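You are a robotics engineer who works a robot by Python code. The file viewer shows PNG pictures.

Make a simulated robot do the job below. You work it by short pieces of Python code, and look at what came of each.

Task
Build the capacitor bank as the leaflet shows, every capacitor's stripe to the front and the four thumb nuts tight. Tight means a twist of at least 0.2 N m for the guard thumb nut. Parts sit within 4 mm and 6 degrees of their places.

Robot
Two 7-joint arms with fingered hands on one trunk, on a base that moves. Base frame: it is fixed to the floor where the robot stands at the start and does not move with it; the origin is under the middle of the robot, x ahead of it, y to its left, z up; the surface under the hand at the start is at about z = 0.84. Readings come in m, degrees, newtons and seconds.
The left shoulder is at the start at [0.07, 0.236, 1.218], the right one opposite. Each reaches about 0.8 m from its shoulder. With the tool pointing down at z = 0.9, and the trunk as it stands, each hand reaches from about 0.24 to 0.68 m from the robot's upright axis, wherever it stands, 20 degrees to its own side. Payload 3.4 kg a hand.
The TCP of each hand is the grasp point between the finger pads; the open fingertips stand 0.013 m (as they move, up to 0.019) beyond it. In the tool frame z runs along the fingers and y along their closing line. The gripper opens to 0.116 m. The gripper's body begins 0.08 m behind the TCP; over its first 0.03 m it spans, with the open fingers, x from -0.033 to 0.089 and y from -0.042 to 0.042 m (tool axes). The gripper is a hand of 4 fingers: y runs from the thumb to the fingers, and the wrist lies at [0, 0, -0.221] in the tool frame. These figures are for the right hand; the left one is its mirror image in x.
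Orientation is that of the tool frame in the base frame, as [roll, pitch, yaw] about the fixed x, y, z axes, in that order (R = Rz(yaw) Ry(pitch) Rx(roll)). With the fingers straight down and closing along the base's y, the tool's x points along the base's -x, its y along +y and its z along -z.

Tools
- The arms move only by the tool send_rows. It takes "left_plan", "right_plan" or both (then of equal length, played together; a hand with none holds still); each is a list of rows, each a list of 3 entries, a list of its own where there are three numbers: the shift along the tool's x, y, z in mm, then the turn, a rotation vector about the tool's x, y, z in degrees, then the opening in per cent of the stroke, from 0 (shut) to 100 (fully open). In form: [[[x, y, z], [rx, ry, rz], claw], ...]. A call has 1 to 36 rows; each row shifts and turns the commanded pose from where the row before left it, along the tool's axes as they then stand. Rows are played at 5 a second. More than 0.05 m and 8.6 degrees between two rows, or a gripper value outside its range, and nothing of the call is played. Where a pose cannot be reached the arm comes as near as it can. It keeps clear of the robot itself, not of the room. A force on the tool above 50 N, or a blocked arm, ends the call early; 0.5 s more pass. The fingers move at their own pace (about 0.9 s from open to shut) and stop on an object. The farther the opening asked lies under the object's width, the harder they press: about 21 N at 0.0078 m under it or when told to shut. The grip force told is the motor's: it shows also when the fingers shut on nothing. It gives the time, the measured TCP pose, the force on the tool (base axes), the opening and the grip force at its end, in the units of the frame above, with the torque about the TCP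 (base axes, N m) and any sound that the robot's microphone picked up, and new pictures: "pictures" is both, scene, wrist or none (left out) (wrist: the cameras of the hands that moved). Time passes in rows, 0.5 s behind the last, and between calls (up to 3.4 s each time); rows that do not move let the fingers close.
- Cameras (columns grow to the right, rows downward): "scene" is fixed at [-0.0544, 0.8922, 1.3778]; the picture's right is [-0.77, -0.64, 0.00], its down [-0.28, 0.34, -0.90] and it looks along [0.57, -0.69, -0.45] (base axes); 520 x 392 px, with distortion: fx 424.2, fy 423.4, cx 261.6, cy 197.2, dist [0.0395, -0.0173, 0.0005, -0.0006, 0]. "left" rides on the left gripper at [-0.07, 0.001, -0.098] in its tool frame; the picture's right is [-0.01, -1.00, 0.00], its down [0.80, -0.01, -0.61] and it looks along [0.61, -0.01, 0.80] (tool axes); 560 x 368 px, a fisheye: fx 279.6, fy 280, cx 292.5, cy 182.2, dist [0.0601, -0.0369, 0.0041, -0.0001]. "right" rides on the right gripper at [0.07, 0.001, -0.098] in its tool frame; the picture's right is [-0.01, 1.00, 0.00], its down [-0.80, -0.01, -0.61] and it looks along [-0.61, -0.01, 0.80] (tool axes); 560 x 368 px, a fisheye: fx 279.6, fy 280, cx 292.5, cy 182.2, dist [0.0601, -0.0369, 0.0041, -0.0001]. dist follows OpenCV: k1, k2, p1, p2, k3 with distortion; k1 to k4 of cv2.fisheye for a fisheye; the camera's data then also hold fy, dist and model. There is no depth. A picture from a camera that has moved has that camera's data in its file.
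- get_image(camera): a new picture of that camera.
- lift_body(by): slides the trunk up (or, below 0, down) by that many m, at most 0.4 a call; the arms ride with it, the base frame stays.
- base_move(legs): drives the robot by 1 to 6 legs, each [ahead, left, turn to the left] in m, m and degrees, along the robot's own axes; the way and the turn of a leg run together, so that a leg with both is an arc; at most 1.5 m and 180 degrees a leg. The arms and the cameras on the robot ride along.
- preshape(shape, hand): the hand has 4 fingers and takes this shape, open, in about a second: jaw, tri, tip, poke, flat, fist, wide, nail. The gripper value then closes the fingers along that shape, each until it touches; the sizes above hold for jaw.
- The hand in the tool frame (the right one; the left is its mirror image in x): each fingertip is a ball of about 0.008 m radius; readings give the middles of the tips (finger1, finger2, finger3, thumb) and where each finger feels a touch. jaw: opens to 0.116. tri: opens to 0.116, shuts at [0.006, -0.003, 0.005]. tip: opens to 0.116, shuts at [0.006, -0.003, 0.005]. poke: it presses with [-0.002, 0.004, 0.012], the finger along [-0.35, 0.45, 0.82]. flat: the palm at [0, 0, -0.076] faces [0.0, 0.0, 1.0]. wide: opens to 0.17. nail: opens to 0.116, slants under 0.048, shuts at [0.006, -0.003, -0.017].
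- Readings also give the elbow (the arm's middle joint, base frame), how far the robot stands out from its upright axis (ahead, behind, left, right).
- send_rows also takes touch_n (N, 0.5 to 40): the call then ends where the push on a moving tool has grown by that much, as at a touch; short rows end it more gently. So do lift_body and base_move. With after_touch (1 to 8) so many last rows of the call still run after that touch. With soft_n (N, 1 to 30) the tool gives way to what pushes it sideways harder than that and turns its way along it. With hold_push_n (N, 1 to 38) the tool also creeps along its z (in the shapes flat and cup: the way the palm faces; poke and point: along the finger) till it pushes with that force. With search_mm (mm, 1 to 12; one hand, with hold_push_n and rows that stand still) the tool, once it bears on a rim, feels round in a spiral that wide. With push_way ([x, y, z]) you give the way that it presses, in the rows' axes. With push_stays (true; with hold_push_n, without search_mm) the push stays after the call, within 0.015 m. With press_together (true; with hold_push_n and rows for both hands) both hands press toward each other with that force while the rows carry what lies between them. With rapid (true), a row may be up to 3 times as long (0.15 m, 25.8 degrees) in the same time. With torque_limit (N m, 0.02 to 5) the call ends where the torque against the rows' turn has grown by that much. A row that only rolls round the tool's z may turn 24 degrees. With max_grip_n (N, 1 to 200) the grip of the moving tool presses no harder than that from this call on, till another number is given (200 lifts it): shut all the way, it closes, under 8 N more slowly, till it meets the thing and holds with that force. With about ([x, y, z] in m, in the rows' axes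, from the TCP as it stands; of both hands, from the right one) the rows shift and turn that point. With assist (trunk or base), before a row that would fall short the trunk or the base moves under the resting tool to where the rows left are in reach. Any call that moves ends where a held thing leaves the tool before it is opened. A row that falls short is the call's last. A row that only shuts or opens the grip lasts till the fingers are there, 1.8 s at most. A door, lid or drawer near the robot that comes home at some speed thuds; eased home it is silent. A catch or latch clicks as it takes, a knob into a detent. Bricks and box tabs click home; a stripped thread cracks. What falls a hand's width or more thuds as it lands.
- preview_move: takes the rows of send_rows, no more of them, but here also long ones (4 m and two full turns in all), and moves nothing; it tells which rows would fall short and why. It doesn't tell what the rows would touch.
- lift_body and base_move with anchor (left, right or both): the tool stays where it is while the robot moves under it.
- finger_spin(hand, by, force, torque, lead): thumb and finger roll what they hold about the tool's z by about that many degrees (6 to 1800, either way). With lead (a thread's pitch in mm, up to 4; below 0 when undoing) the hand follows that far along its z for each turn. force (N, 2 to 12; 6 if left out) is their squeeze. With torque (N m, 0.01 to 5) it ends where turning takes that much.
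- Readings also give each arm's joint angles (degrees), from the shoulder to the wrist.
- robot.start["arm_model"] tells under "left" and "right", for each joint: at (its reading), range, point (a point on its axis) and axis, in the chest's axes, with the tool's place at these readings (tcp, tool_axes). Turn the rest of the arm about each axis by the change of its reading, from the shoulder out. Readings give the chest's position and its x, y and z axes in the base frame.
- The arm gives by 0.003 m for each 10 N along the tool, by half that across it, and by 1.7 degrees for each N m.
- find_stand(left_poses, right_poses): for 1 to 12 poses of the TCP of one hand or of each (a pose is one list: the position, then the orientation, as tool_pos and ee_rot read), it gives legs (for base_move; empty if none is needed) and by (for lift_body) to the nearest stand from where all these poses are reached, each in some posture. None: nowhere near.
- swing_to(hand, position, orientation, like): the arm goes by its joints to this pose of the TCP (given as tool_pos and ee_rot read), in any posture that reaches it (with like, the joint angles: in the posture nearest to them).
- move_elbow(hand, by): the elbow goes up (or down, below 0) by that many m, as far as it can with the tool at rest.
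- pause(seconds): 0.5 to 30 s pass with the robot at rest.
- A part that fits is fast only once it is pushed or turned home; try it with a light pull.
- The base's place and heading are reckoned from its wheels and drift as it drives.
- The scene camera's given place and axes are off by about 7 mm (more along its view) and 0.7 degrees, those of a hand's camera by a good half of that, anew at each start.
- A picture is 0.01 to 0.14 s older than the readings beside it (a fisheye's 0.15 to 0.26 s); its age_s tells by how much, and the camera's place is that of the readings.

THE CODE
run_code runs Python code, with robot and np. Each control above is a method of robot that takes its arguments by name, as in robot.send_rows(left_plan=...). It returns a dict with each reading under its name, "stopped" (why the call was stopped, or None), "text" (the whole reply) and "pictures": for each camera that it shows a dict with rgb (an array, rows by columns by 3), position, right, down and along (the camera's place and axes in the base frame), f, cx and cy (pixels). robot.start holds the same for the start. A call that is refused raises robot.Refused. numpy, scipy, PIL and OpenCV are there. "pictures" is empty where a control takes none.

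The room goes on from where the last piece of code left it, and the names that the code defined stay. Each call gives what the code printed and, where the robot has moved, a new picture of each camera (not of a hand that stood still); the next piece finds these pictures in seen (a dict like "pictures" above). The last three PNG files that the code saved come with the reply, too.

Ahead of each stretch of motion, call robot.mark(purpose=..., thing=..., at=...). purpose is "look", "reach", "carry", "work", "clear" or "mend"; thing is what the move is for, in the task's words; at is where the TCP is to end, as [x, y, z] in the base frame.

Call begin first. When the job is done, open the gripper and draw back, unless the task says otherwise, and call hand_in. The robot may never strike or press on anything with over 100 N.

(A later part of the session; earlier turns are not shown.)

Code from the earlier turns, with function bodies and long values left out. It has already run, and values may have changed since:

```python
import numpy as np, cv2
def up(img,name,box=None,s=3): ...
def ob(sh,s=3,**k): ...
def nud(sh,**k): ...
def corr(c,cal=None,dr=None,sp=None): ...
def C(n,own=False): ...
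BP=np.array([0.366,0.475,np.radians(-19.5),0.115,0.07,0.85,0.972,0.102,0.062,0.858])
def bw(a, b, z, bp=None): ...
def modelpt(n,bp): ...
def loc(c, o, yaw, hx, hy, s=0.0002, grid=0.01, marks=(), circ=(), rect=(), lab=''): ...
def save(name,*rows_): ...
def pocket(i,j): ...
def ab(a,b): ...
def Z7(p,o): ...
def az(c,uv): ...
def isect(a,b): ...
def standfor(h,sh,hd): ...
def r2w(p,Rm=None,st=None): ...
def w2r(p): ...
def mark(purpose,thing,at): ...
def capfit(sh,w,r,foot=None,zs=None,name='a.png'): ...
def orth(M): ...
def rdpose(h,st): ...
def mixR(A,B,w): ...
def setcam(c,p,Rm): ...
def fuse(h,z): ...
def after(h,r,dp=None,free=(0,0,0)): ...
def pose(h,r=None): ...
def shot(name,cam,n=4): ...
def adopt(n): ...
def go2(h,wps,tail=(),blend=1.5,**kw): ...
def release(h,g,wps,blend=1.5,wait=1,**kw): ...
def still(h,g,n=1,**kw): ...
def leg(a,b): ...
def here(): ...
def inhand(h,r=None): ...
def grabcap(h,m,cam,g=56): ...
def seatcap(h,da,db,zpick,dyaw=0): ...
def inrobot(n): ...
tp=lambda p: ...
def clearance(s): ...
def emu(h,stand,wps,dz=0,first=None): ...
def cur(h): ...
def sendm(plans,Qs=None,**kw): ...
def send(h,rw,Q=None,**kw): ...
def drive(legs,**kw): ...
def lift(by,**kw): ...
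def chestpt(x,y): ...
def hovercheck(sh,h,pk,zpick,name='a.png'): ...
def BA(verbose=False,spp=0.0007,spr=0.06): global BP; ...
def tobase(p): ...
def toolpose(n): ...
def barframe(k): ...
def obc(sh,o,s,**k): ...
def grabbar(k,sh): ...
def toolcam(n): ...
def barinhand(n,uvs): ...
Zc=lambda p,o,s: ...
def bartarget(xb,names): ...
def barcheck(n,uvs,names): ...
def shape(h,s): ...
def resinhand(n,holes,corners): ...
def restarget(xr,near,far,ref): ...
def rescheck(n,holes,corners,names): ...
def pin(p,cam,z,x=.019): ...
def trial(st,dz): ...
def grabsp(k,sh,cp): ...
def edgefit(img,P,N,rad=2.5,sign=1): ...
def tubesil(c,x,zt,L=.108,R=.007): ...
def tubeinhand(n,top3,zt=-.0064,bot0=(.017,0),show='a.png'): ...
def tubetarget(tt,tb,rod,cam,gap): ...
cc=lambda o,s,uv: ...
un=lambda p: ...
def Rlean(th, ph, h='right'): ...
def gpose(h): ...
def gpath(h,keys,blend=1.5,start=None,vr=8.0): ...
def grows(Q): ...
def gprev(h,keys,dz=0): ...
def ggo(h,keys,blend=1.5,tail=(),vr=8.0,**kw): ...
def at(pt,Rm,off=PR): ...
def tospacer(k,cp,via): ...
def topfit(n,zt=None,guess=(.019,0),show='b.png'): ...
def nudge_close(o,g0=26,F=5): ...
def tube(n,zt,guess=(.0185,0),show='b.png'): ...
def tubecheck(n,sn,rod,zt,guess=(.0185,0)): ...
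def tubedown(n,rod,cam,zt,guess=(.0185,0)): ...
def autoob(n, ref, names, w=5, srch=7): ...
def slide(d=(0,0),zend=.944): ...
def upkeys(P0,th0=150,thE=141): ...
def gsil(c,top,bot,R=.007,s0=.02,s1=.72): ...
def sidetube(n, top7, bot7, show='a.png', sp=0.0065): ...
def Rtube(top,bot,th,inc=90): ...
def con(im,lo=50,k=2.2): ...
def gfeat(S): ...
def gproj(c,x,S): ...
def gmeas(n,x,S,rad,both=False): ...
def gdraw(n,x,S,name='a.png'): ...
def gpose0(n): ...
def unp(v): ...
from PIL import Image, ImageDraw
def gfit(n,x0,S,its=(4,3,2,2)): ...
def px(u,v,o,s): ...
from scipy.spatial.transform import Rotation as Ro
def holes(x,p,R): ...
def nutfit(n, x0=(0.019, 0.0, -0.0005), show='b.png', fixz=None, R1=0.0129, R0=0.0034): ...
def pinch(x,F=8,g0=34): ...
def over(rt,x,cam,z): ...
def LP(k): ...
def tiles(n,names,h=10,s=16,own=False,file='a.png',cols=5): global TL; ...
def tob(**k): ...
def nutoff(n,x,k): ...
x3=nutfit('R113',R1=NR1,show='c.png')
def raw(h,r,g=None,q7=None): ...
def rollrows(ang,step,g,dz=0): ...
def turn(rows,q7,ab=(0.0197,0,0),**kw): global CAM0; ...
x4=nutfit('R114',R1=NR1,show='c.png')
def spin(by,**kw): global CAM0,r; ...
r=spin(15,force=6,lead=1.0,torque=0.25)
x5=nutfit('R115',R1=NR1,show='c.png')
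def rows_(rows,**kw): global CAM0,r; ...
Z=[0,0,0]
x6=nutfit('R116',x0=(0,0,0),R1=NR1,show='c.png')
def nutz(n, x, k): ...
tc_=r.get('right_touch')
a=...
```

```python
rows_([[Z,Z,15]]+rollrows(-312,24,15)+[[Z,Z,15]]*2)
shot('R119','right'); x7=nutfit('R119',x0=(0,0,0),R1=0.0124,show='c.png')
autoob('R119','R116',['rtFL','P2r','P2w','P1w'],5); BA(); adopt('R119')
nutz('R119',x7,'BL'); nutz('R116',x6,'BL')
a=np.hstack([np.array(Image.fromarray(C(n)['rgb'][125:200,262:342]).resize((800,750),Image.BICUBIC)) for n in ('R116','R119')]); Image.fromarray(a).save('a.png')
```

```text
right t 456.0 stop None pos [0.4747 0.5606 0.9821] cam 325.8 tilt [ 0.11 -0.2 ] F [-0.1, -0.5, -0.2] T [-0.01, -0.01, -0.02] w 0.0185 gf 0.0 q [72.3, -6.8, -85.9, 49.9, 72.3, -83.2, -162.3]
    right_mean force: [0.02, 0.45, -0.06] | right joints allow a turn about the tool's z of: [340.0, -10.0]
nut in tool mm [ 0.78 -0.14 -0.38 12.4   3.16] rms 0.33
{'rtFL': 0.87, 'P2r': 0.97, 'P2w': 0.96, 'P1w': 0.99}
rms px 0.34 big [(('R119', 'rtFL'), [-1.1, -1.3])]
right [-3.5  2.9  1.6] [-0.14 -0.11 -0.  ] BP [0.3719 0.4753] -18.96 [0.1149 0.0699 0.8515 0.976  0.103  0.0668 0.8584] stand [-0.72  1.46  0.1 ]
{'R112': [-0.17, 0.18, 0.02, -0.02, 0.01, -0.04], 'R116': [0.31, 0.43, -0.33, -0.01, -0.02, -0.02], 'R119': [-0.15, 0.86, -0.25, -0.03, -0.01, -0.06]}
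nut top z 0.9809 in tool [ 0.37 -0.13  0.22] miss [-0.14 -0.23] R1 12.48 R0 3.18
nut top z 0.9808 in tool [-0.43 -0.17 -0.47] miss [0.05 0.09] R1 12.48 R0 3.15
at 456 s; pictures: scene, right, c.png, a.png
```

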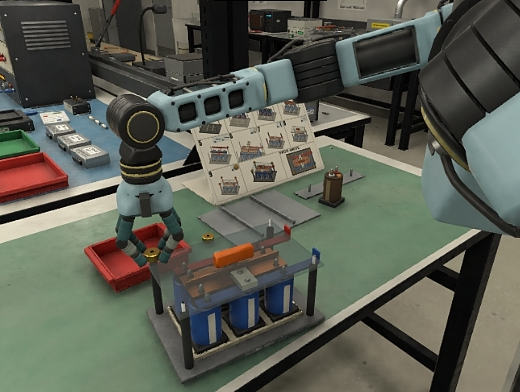

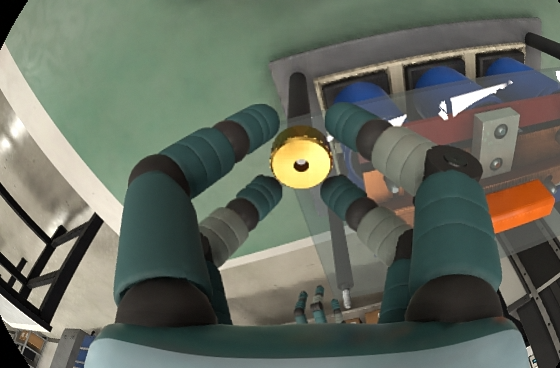

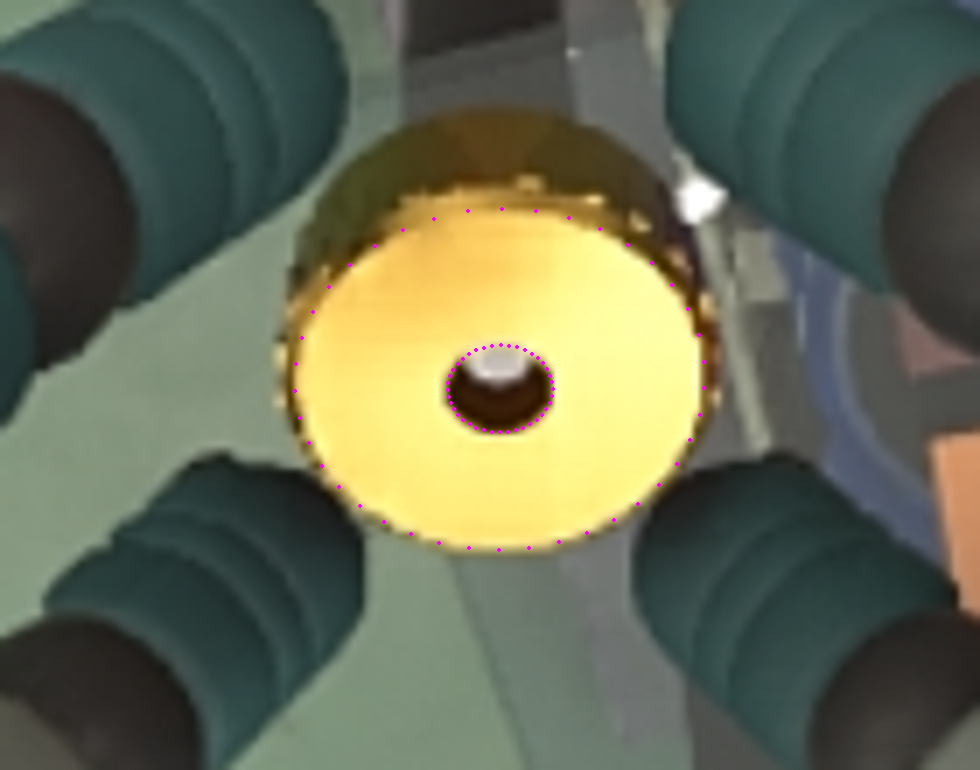

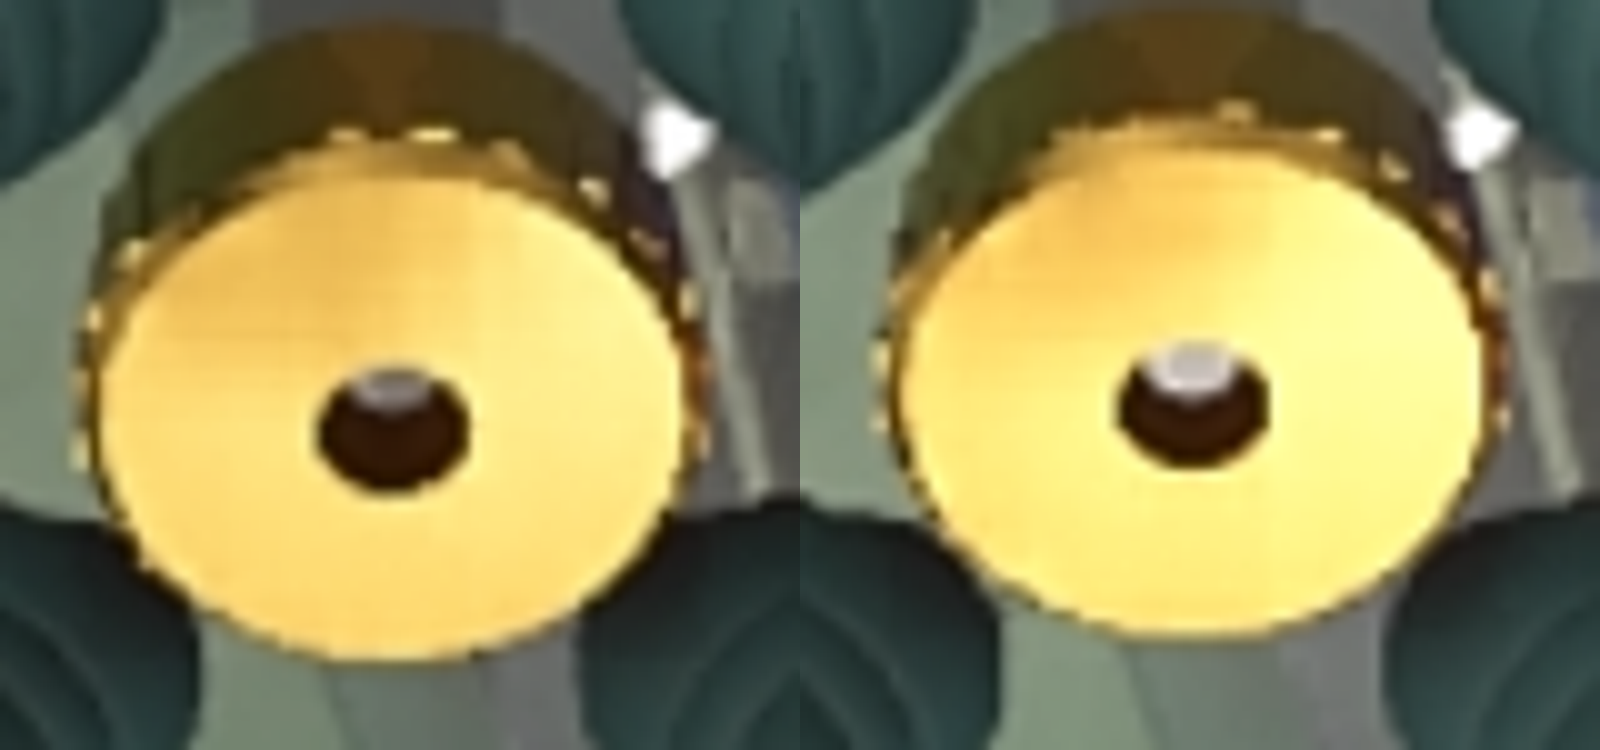

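```python
for i in range(3):
    rows_([[[0,0,2.0 if i==0 else 0.9],Z,0],[Z,Z,0]]+rollrows(312,24,0),torque_limit=0.22)
    shot('R12%d'%i,'right')
    if r['stopped'] or abs(r['right_wrist_torque'][2])>0.08 or i==2: break
    rows_([[Z,Z,15]]+rollrows(-312,24,15))
print(r['text'][-700:])
a=np.hstack([np.array(Image.fromarray(C('R12%d'%j)['rgb'][125:200,262:342]).resize((560,525),Image.BICUBIC)) for j in range(i+1)]); Image.fromarray(a).save('a.png')
```

```text
right t 459.7 stop None pos [0.4738 0.5619 0.977 ] cam 13.6 tilt [-0.17 -0.14] F [-2.8, -0.1, -0.4] T [0.04, -0.02, 0.02] w 0.0003 gf 20.3 q [58.0, -11.9, -57.6, 48.8, 41.1, -94.0, 142.1]
    right joints allow a turn about the tool's z of: [30.0, -320.0]
right t 464.0 stop None pos [0.4751 0.5619 0.9792] cam 325.9 tilt [ 0.28 -0.31] F [-0.2, -0.3, 0.2] T [-0.02, -0.01, -0.01] w 0.0178 gf 0.2 q [71.4, -6.8, -84.5, 50.1, 70.7, -83.5, -162.6]
    right joints allow a turn about the tool's z of: [340.0, -10.0]
right t 468.6 stop None pos [0.475  0.5595 0.9789] cam 13.9 tilt [ 0.1  -0.39] F [-1.9, -6.2, -0.5] T [0.01, -0.03, 0.2] w 0.0 gf 19.9 q [58.0, -11.1, -58.5, 50.0, 41.8, -93.8, 142.6]
    right joints allow a turn about the tool's z of: [30.0, -320.0]
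0.0, -0.4, 13.8]
right_ft_force: [-1.9, -6.2, -0.5]
right_wrist_torque: [0.01, -0.03, 0.2]
right_grip_width: 0.0
right_grip_force: 19.9
right_shape: tip
right_fingertips: [[0.019, 0.0038, 0.0034], [-0.0191, 0.0067, 0.0037], [-0.0188, 0.0016, 0.0025], [0.0194, -0.0013, 0.0026]]
right_joint angles: [58.0, -11.1, -58.5, 50.0, 41.8, -93.8, 142.6]
right_elbow: [0.3358, 0.2842, 1.2009]
right joints allow a turn about the tool's z of: [30.0, -320.0]
trunk travel left (down, up): [-0.835, 0.105]
robot x, y, heading: [0.0006, 0.3516, 16.1]
stands out: [0.609, 0.263, 0.485, 0.297]
chest position: [0.0004, 0.3542, 1.3274]
chest axes: [[0.96, 0.28, -0.001], [-0.28, 0.96, -0.0005], [0.0009, 0.0007, 1.0]]
at 469 s; pictures: scene, right, a.png
```

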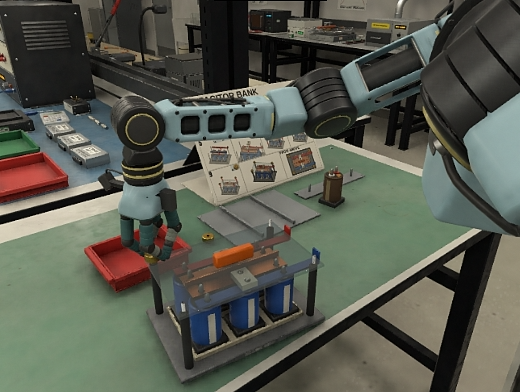

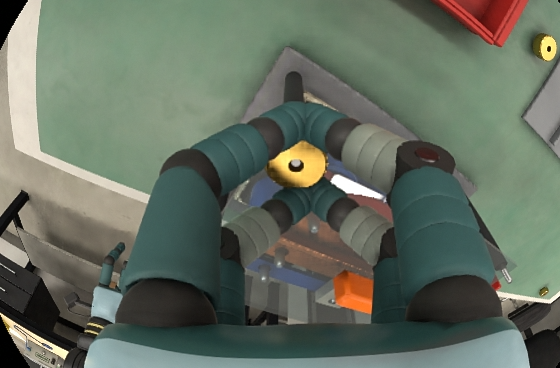

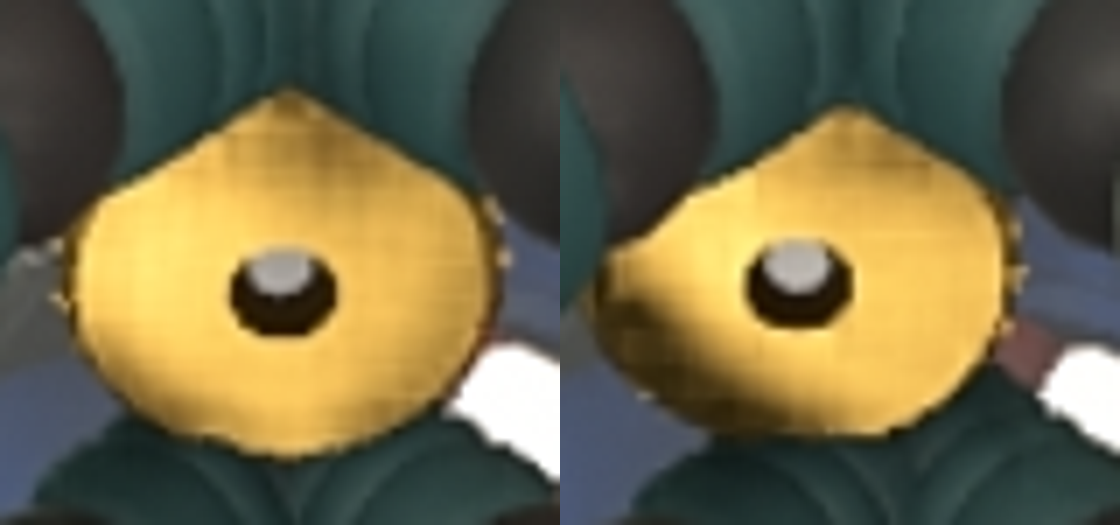

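```python
rows_(rollrows(20,4,0),torque_limit=0.12)
print(r['right_fingertips'])
shot('R122','right'); up(C('R122')['rgb'],'b.png',(220,80,380,230),6)
```

```text
right t 470.1 stop None pos [0.4745 0.5588 0.9795] cam -6.1 tilt [ 0.09 -0.11] F [-3.7, -5.8, 1.9] T [-0.02, -0.01, 0.23] w 0.0 gf 19.7 q [56.8, -12.4, -55.1, 49.2, 38.4, -94.9, 161.0]
    right joints allow a turn about the tool's z of: [10.0, -340.0]
[[0.019, 0.0038, 0.0034], [-0.019, 0.0087, 0.0055], [-0.0187, 0.0052, 0.0001], [0.0185, -0.0038, 0.0025]]
at 470 s; pictures: scene, right, b.png
```

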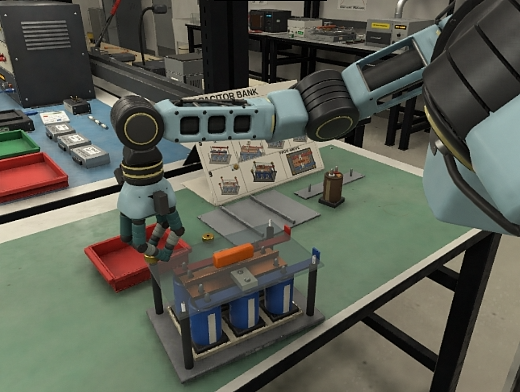

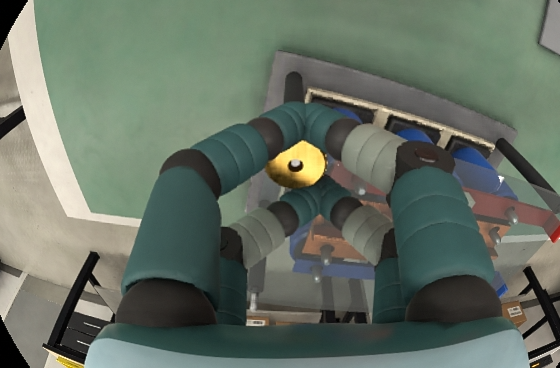

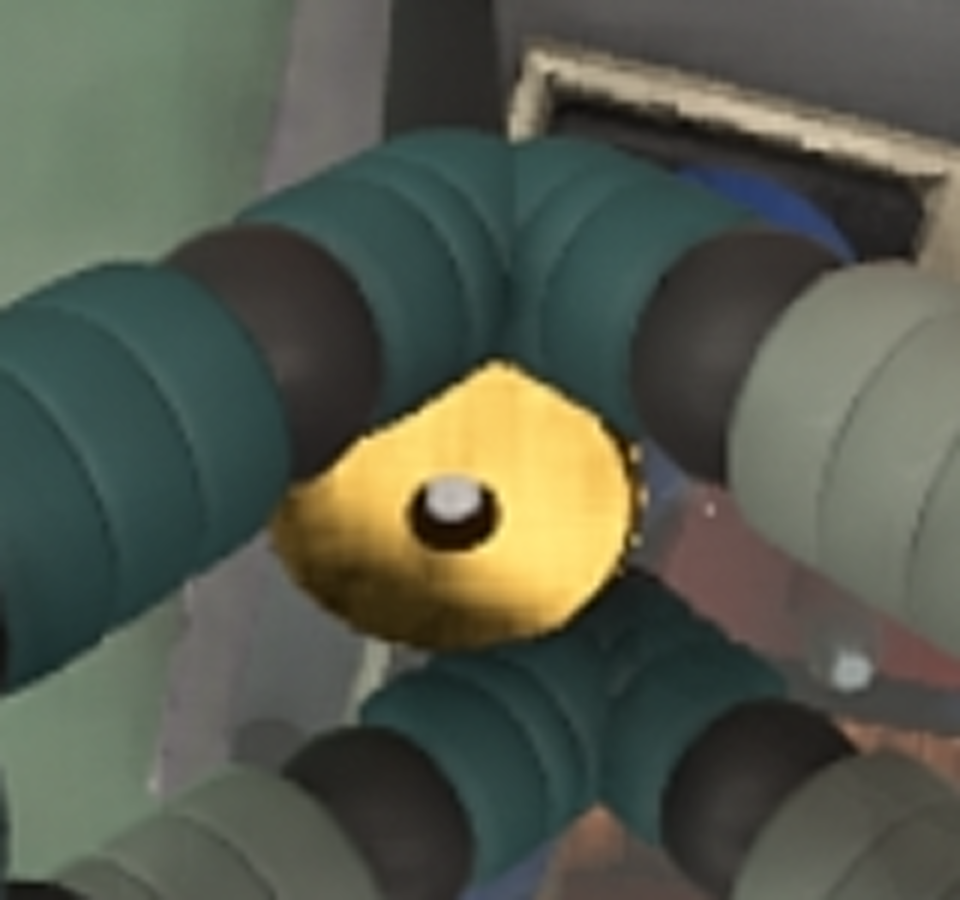

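```python
rows_([[Z,Z,34]]+rollrows(-48,24,34)+[[[-9.7,0,0.5],Z,34],[[-9.7,0,0.5],Z,34],[Z,Z,34],[Z,Z,34]])
shot('R123','right'); x8=nutfit('R123',R1=0.0125,show='c.png'); nutz('R123',x8,'BL')
up(C('R123')['rgb'],'a.png',None,3)
```

```text
right t 472.7 stop None pos [0.4616 0.5482 0.9783] cam 41.8 tilt [ 0.27 -0.16] F [0.2, -0.3, -0.5] T [0.02, -0.01, 0.02] w 0.0395 gf 0.1 q [55.3, -6.4, -60.3, 59.8, 43.2, -96.1, 118.4]
    right_mean force: [-0.48, -0.3, 0.14] | right joints allow a turn about the tool's z of: [60.0, -300.0]
nut in tool mm [20.57 -1.03 -3.49 12.5   3.22] rms 0.57
nut top z 0.9791 in tool [19.36 -0.98 -1.03] miss [-0.26  0.26] R1 12.82 R0 3.3
at 473 s; pictures: scene, right, c.png, a.png
```

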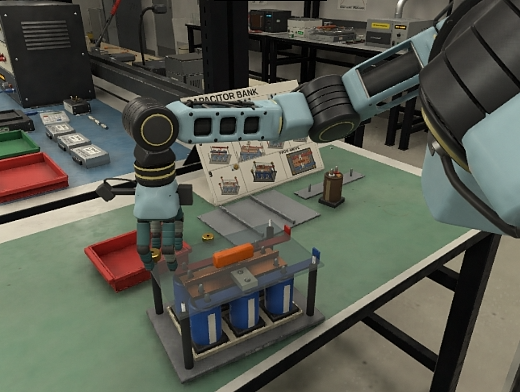

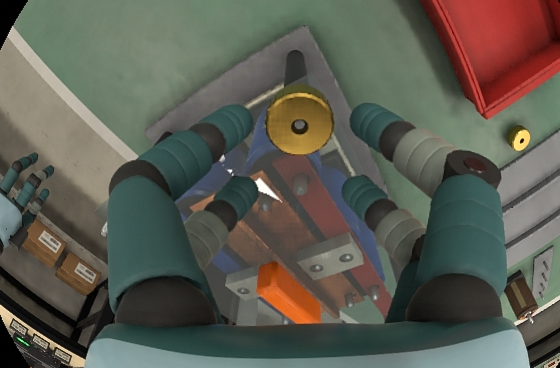

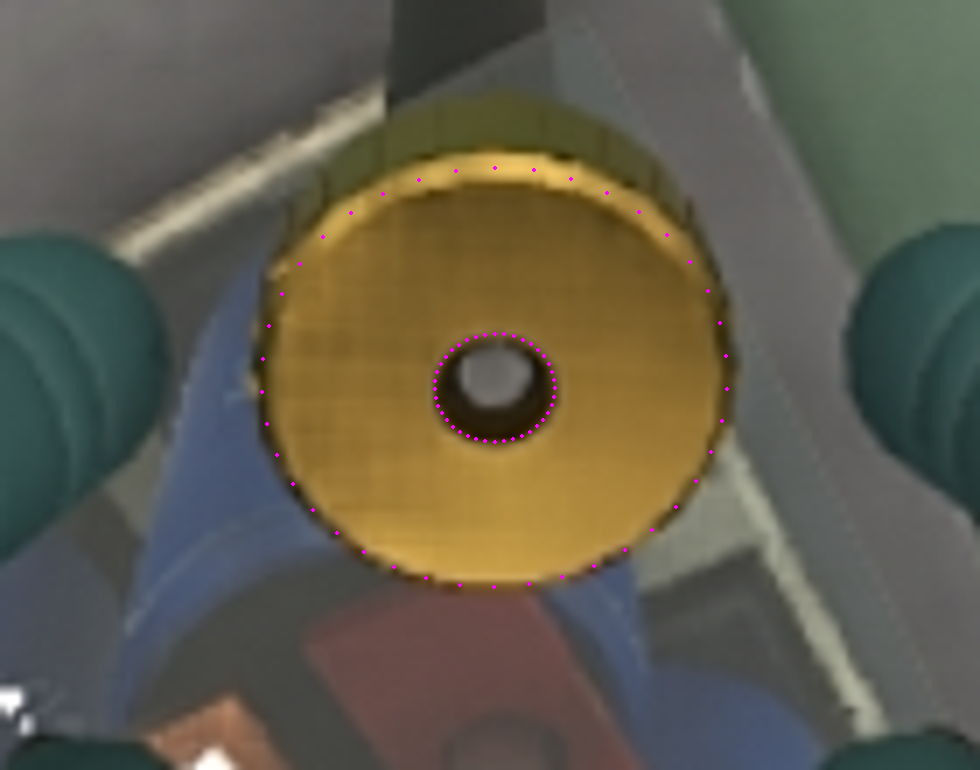

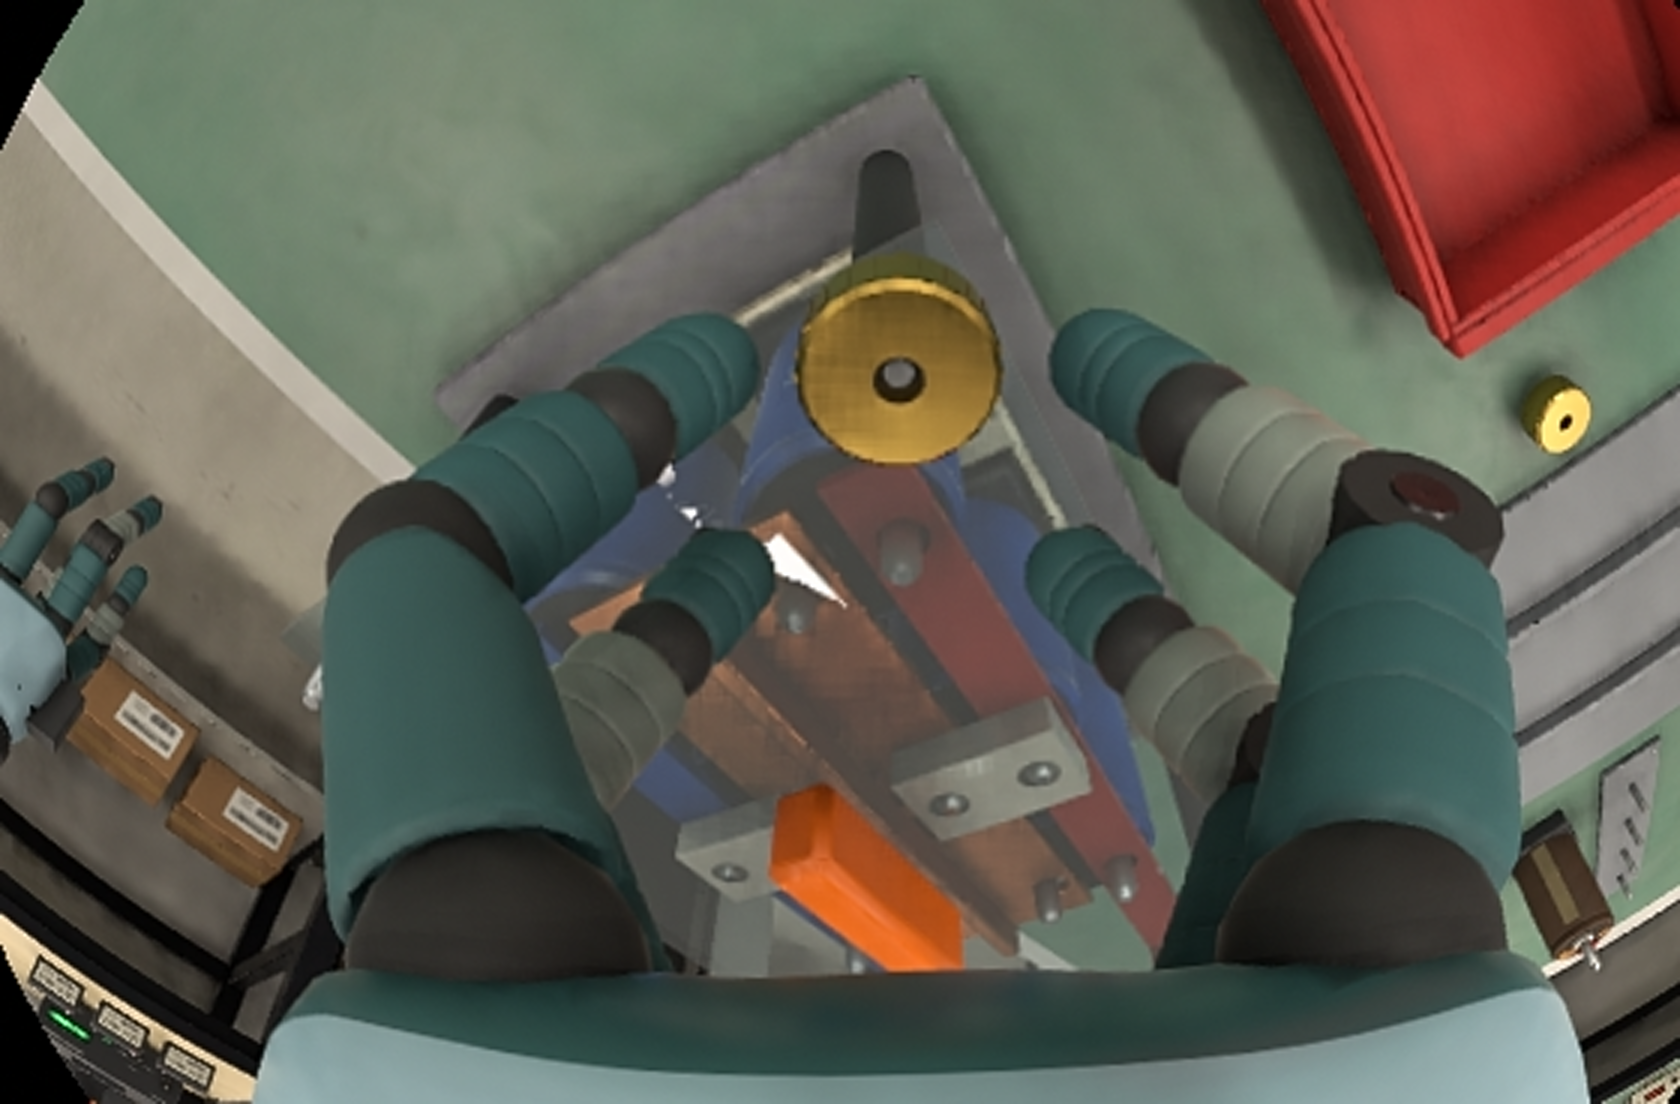

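```python
def ntorque(r,x=0.019):
    Rm=Ro.from_euler('xyz',r['right_ee_rot'],degrees=True).as_matrix(); a=Rm@np.array([x,0,0]); F=np.array(r['right_ft_force'])
    t=r['right_wrist_torque'][2]-(a[0]*F[1]-a[1]*F[0]); print('twist about the nut',round(t,3)); return t
rows_([[[0,-1.0,0.3],Z,0],[Z,Z,0],[Z,Z,0],[Z,Z,0]],max_grip_n=200)
print(r['right_fingertips']); ntorque(r)
shot('R124','right')
r=turn(rollrows(40,4,0),r['right_joint angles'][6],ab=(0.019,0,0),torque_limit=0.3)
print(r['right_fingertips']); ntorque(r)
shot('R125','right')
a=np.hstack([np.array(Image.fromarray(C(n)['rgb'][75:165,250:350]).resize((800,720),Image.BICUBIC)) for n in ('R124','R125')]); Image.fromarray(a).save('a.png')
```

```text
right t 474.2 stop None pos [0.4608 0.5484 0.9764] cam 41.7 tilt [ 0.27 -0.16] F [-0.3, 0.2, 1.9] T [0.0, 0.05, -0.03] w 0.0163 gf 0.0 q [55.4, -6.7, -60.2, 59.2, 43.2, -96.0, 118.3]
    right_mean force: [0.02, 0.18, 0.7] | right_touch: [[0.0174, 0.0132, 0.0048], -, [-0.0209, -0.0087, 0.0144], -] | right joints allow a turn about the tool's z of: [60.0, -300.0]
[[0.0189, 0.0197, 0.0048], [-0.0197, 0.0113, 0.0048], [-0.0185, -0.0088, 0.005], [0.0183, -0.0197, 0.0053]]
twist about the nut -0.037
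right t 478.2 stop None pos [0.4527 0.5604 0.9759] cam 2.3 tilt [0. 0.] F [-6.9, -1.4, -0.3] T [-0.06, 0.03, 0.21] w 0.0143 gf 21.3 q [53.4, -11.1, -55.8, 55.9, 37.2, -97.0, 155.9]
    right_touch: [[0.0184, 0.0125, 0.0039], -, -, [0.0195, -0.0132, 0.0031]] | right joints allow a turn about the tool's z of: [20.0, -340.0]
[[0.0189, 0.0161, 0.0038], [-0.0192, 0.0061, 0.0031], [-0.0191, -0.002, 0.0029], [0.0173, -0.0151, 0.0028]]
twist about the nut 0.232
at 478 s; pictures: scene, right, a.png
```

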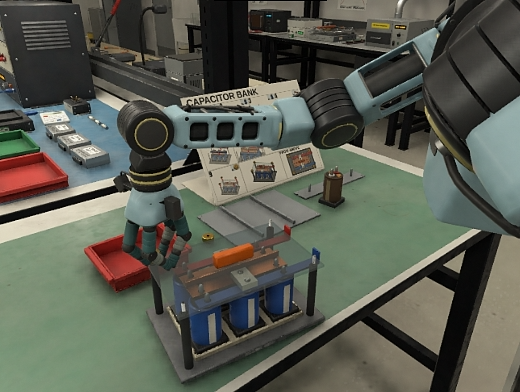

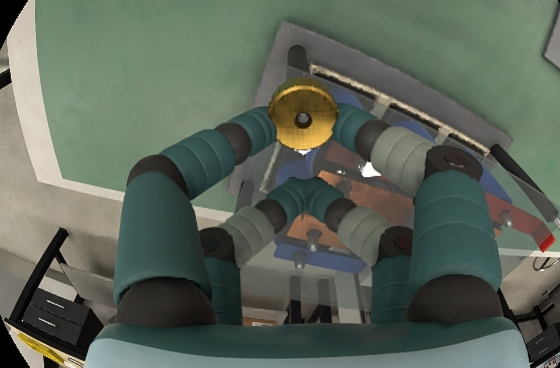

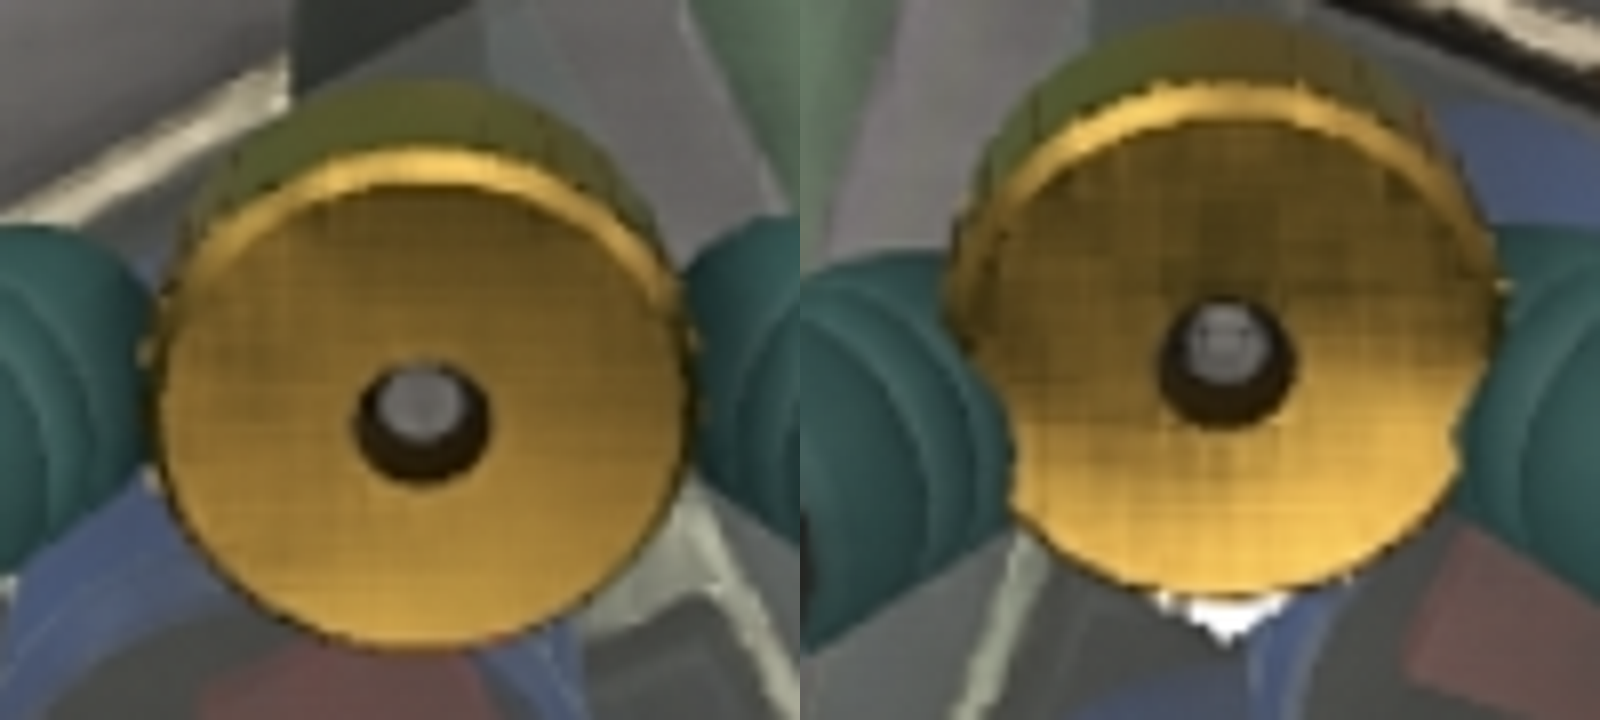

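```python
x9=nutfit('R125',x0=(0.022,0,-0.001),fixz=-0.0015,show='c.png')
rr=robot.pause(seconds=0.5); print(rr['right_ft_force'],rr['right_mean force'],rr['right_wrist_torque'],rr['right_fingertips'],rr['right_grip_force']); ntorque(rr,x9[0])
r=turn([[[-0.4,0,0],[0,0,3.5],0]]*4,r['right_joint angles'][6],ab=(float(x9[0]),0,0),torque_limit=0.3)
print(r['right_fingertips'])
shot('R126','right'); x10=nutfit('R126',x0=(0.023,0,-0.001),fixz=-0.0015,show='c.png'); ntorque(r,x10[0])
print(r['text'][-300:])
a=np.hstack([np.array(Image.fromarray(C(n)['rgb'][65:165,250:350]).resize((800,800),Image.BICUBIC)) for n in ('R125','R126')]); Image.fromarray(a).save('a.png')
```

```text
nut in tool mm [21.91  0.37 -1.5  11.76  3.34] rms 0.78
[-6.9, -2.4, -0.3] [-6.64, -1.8, 0.18] [-0.07, 0.05, 0.19] [[0.0189, 0.0161, 0.0038], [-0.0192, 0.0061, 0.0031], [-0.0191, -0.002, 0.0029], [0.0173, -0.0151, 0.0028]] 21.2
twist about the nut 0.237
right t 480.2 stop None pos [0.4496 0.5658 0.9767] cam -11.8 tilt [ 0. -0.] F [-11.0, -1.3, -0.2] T [-0.02, 0.03, 0.09] w 0.0132 gf 20.9 q [52.5, -13.1, -53.3, 54.4, 34.3, -97.3, 168.8]
    right_touch: [[0.0203, 0.0114, 0.0027], -, -, [0.0189, -0.0113, 0.0029]] | right joints allow a turn about the tool's z of: [0.0, -350.0]
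[[0.0189, 0.0144, 0.003], [-0.0192, 0.0061, 0.0031], [-0.0191, -0.002, 0.0029], [0.0173, -0.0143, 0.0031]]
nut in tool mm [26.26 -0.04 -1.5  13.16  3.34] rms 0.63
twist about the nut 0.183
n about the tool's z of: [0.0, -350.0]
trunk travel left (down, up): [-0.834, 0.106]
robot x, y, heading: [0.0006, 0.3517, 16.1]
stands out: [0.581, 0.263, 0.487, 0.296]
chest position: [-0.003, 0.3562, 1.3268]
chest axes: [[0.9599, 0.2802, 0.0005], [-0.2802, 0.9599, -0.0023], [-0.0011, 0.002, 1.0]]
at 480 s; pictures: scene, right, c.png, a.png
```

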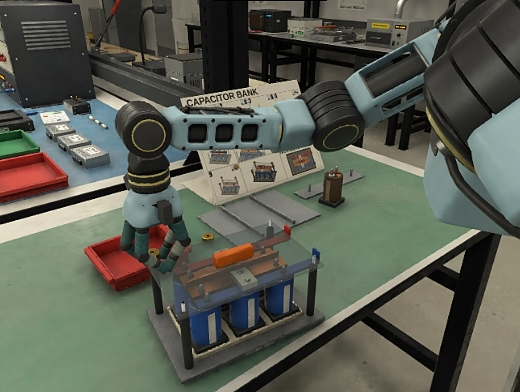

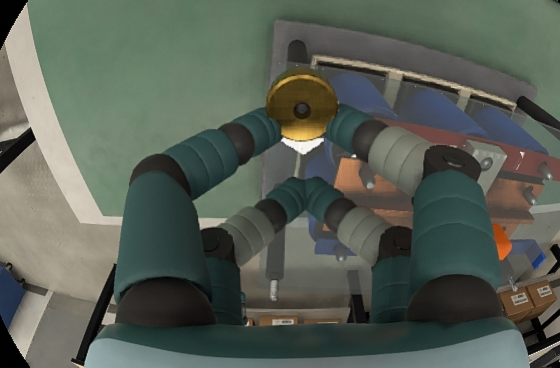

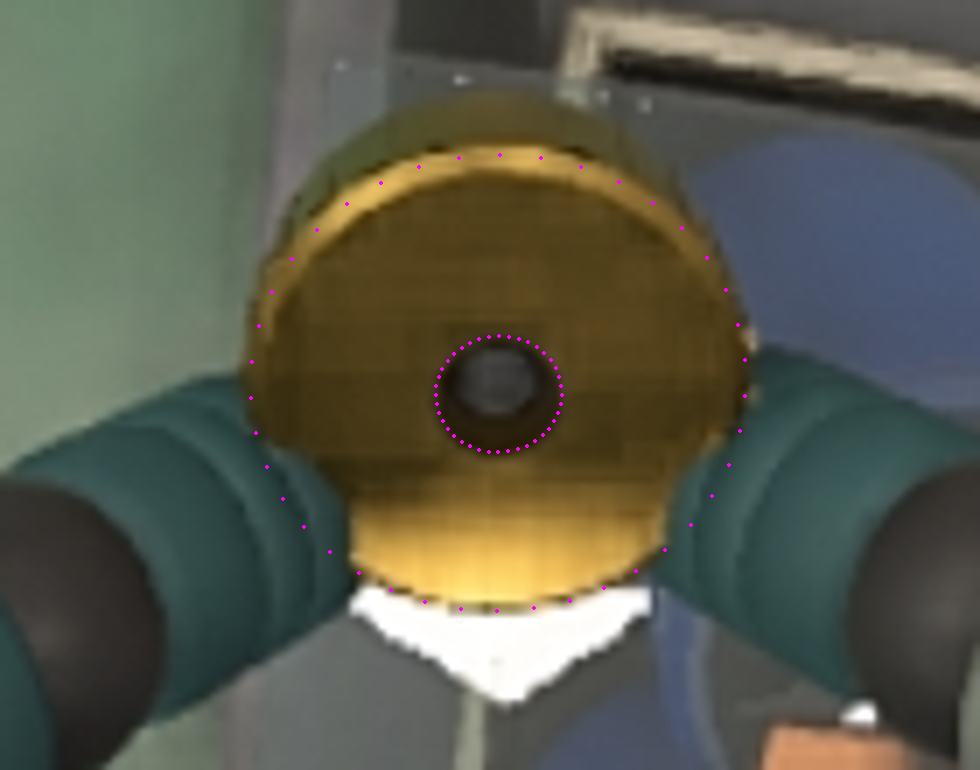

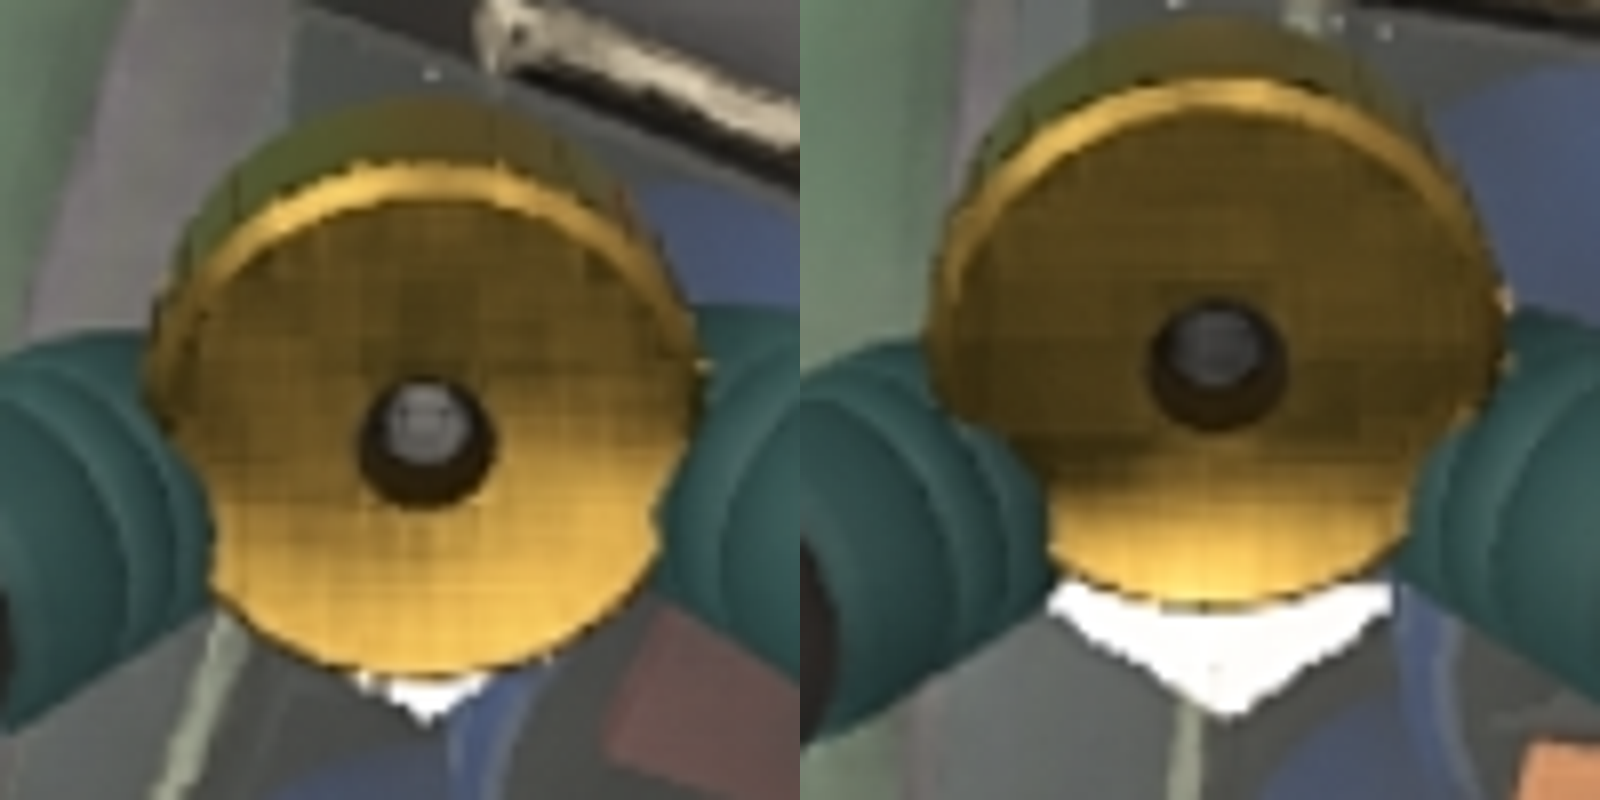

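```python
r=turn([[Z,Z,32]]+[[[0.65,0,-0.1],[0,0,-8],32]]*6+[[Z,Z,32]]*2,r['right_joint angles'][6],ab=(0.0222,0,0))
shot('R127','right'); x11=nutfit('R127',fixz=r['right_tool_pos'][2]-0.9777,show='c.png')
tiles('R127',['P1r','P1w','P2r','P2w','P3r','P3w','P5w','n2','rtFL'])
```

```text
right t 484.2 stop None pos [0.4612 0.5496 0.9786] cam 35.9 tilt [ 0.09 -0.3 ] F [0.3, 0.9, -1.6] T [0.01, -0.03, -0.02] w 0.0391 gf 0.0 q [54.5, -7.5, -58.2, 58.9, 41.0, -96.9, 123.3]
    right_mean force: [-0.04, 0.02, 0.1] | right joints allow a turn about the tool's z of: [50.0, -300.0]
nut in tool mm [17.63 -1.83  0.9  13.16  3.38] rms 0.58
at 484 s; pictures: scene, right, c.png, a.png
```

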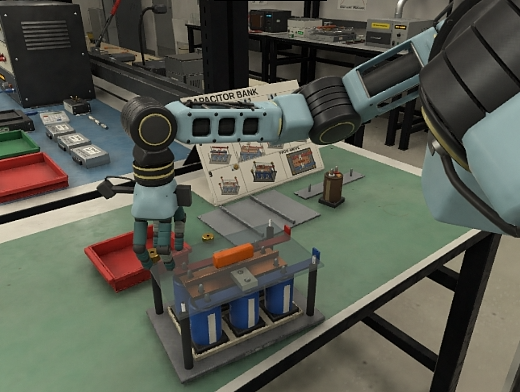

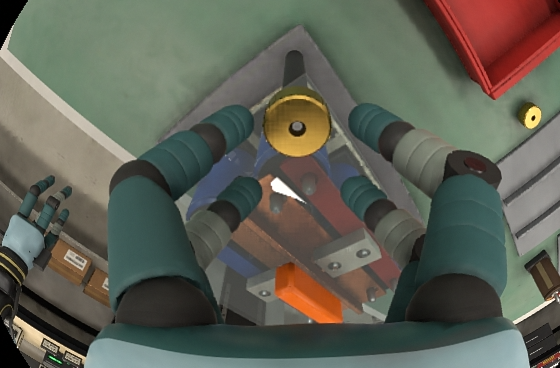

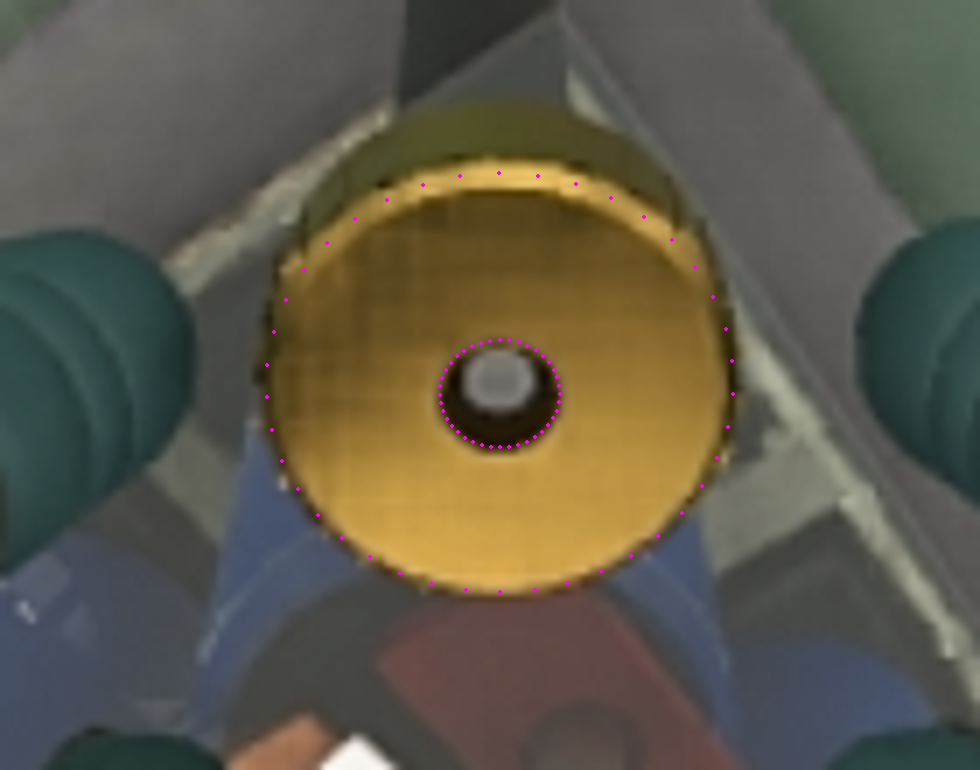

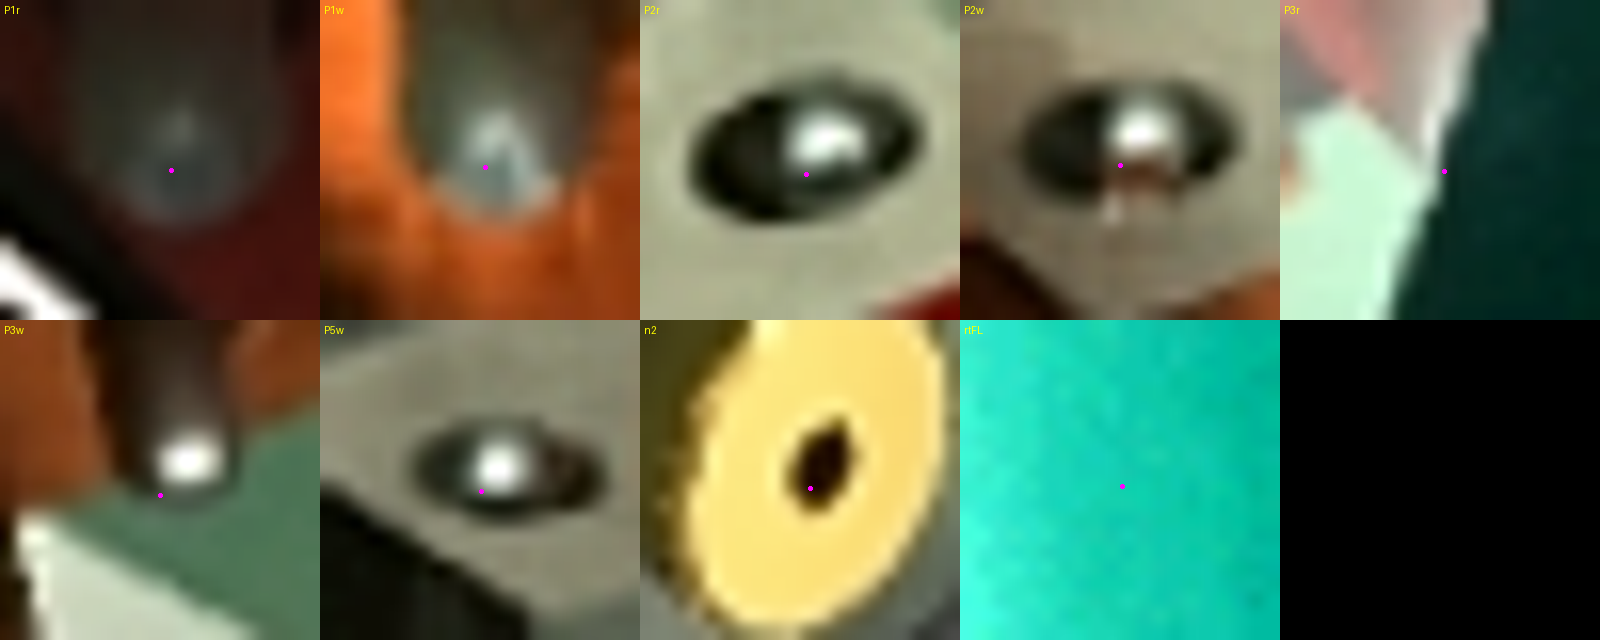

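```python
tob(P1r=(182,178),P1w=(497,178),P2r=(828,172),P2w=(1140,170),P3w=(188,492),P5w=(498,497),n2=(822,467))
BA(); adopt('R127')
q=nutz('R127',x11,'BL')
p,R=toolpose('R127'); x11=nutfit('R127',fixz=p[2]-0.9777,show=None); print(p)
dx=(x11[0]-0.018)*1e3; dy=x11[1]*1e3; print(dx,dy)
if abs(dx)<1.5:
    rows_([[[dx,dy,0],Z,28],[Z,Z,0],[Z,Z,0],[Z,Z,0],[Z,Z,0]])
    ntorque(r,0.018); shot('R128','right')
    r=turn(rollrows(24,4,0),r['right_joint angles'][6],ab=(0.018,0,0),torque_limit=0.32)
    print(r['right_fingertips']); shot('R129','right'); x12=nutfit('R129',fixz=-0.0005,show='c.png'); ntorque(r,x12[0])
    a=np.hstack([np.array(Image.fromarray(C(n)['rgb'][75:165,250:350]).resize((800,720),Image.BICUBIC)) for n in ('R128','R129')]); Image.fromarray(a).save('a.png')
```

```text
rms px 0.34 big [(('R119', 'rtFL'), [-1.1, -1.3])]
right [-3.5  2.9  1.6] [-0.14 -0.11  0.  ] BP [0.3719 0.4753] -18.96 [0.1149 0.0699 0.8515 0.976  0.103  0.0668 0.8584] stand [-0.74  1.52  0.1 ]
{'R116': [0.31, 0.38, -0.31, -0.01, -0.02, -0.01], 'R119': [-0.15, 0.8, -0.23, -0.03, -0.01, -0.06], 'R127': [-0.51, 0.28, -0.59, -0.02, 0.0, -0.09]}
nut top z 0.979 in tool [18.79 -1.86 -1.44] miss [ 0.27 -0.36] R1 12.85 R0 3.3
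nut in tool mm [18.14 -1.85 -0.16 13.02  3.34] rms 0.58
[0.46093379 0.54912041 0.97753693]
0.14499548507775767 -1.8527768781560987
right t 486.5 stop None pos [0.4609 0.5507 0.9773] cam 35.8 tilt [ 0.12 -0.16] F [0.2, 0.3, 0.2] T [0.01, -0.01, 0.02] w 0.0156 gf 21.1 q [54.6, -7.9, -58.3, 58.3, 41.0, -96.7, 123.3]
    right_mean force: [-0.01, 0.03, 0.22] | right_touch: [[0.0184, 0.013, 0.0044], -, -, [0.0198, -0.013, 0.0037]] | right joints allow a turn about the tool's z of: [50.0, -300.0]
twist about the nut 0.018
right t 489.0 stop None pos [0.4607 0.5577 0.9765] cam 12.1 tilt [ 0.18 -0.37] F [5.1, 2.9, 0.9] T [0.02, 0.01, 0.14] w 0.0146 gf 21.6 q [54.0, -10.2, -56.2, 56.6, 37.9, -97.1, 146.1]
    right_touch: [[0.016, 0.0129, 0.0042], -, -, [0.0186, -0.0131, 0.0036]] | right joints allow a turn about the tool's z of: [30.0, -330.0]
[[0.0191, 0.0181, 0.0034], [-0.0191, 0.0062, 0.0042], [-0.0195, -0.0043, 0.0036], [0.019, -0.0168, 0.0039]]
nut in tool mm [15.03  0.28 -0.5  12.83  3.39] rms 0.53
twist about the nut 0.113
at 489 s; pictures: scene, right, c.png, a.png
```

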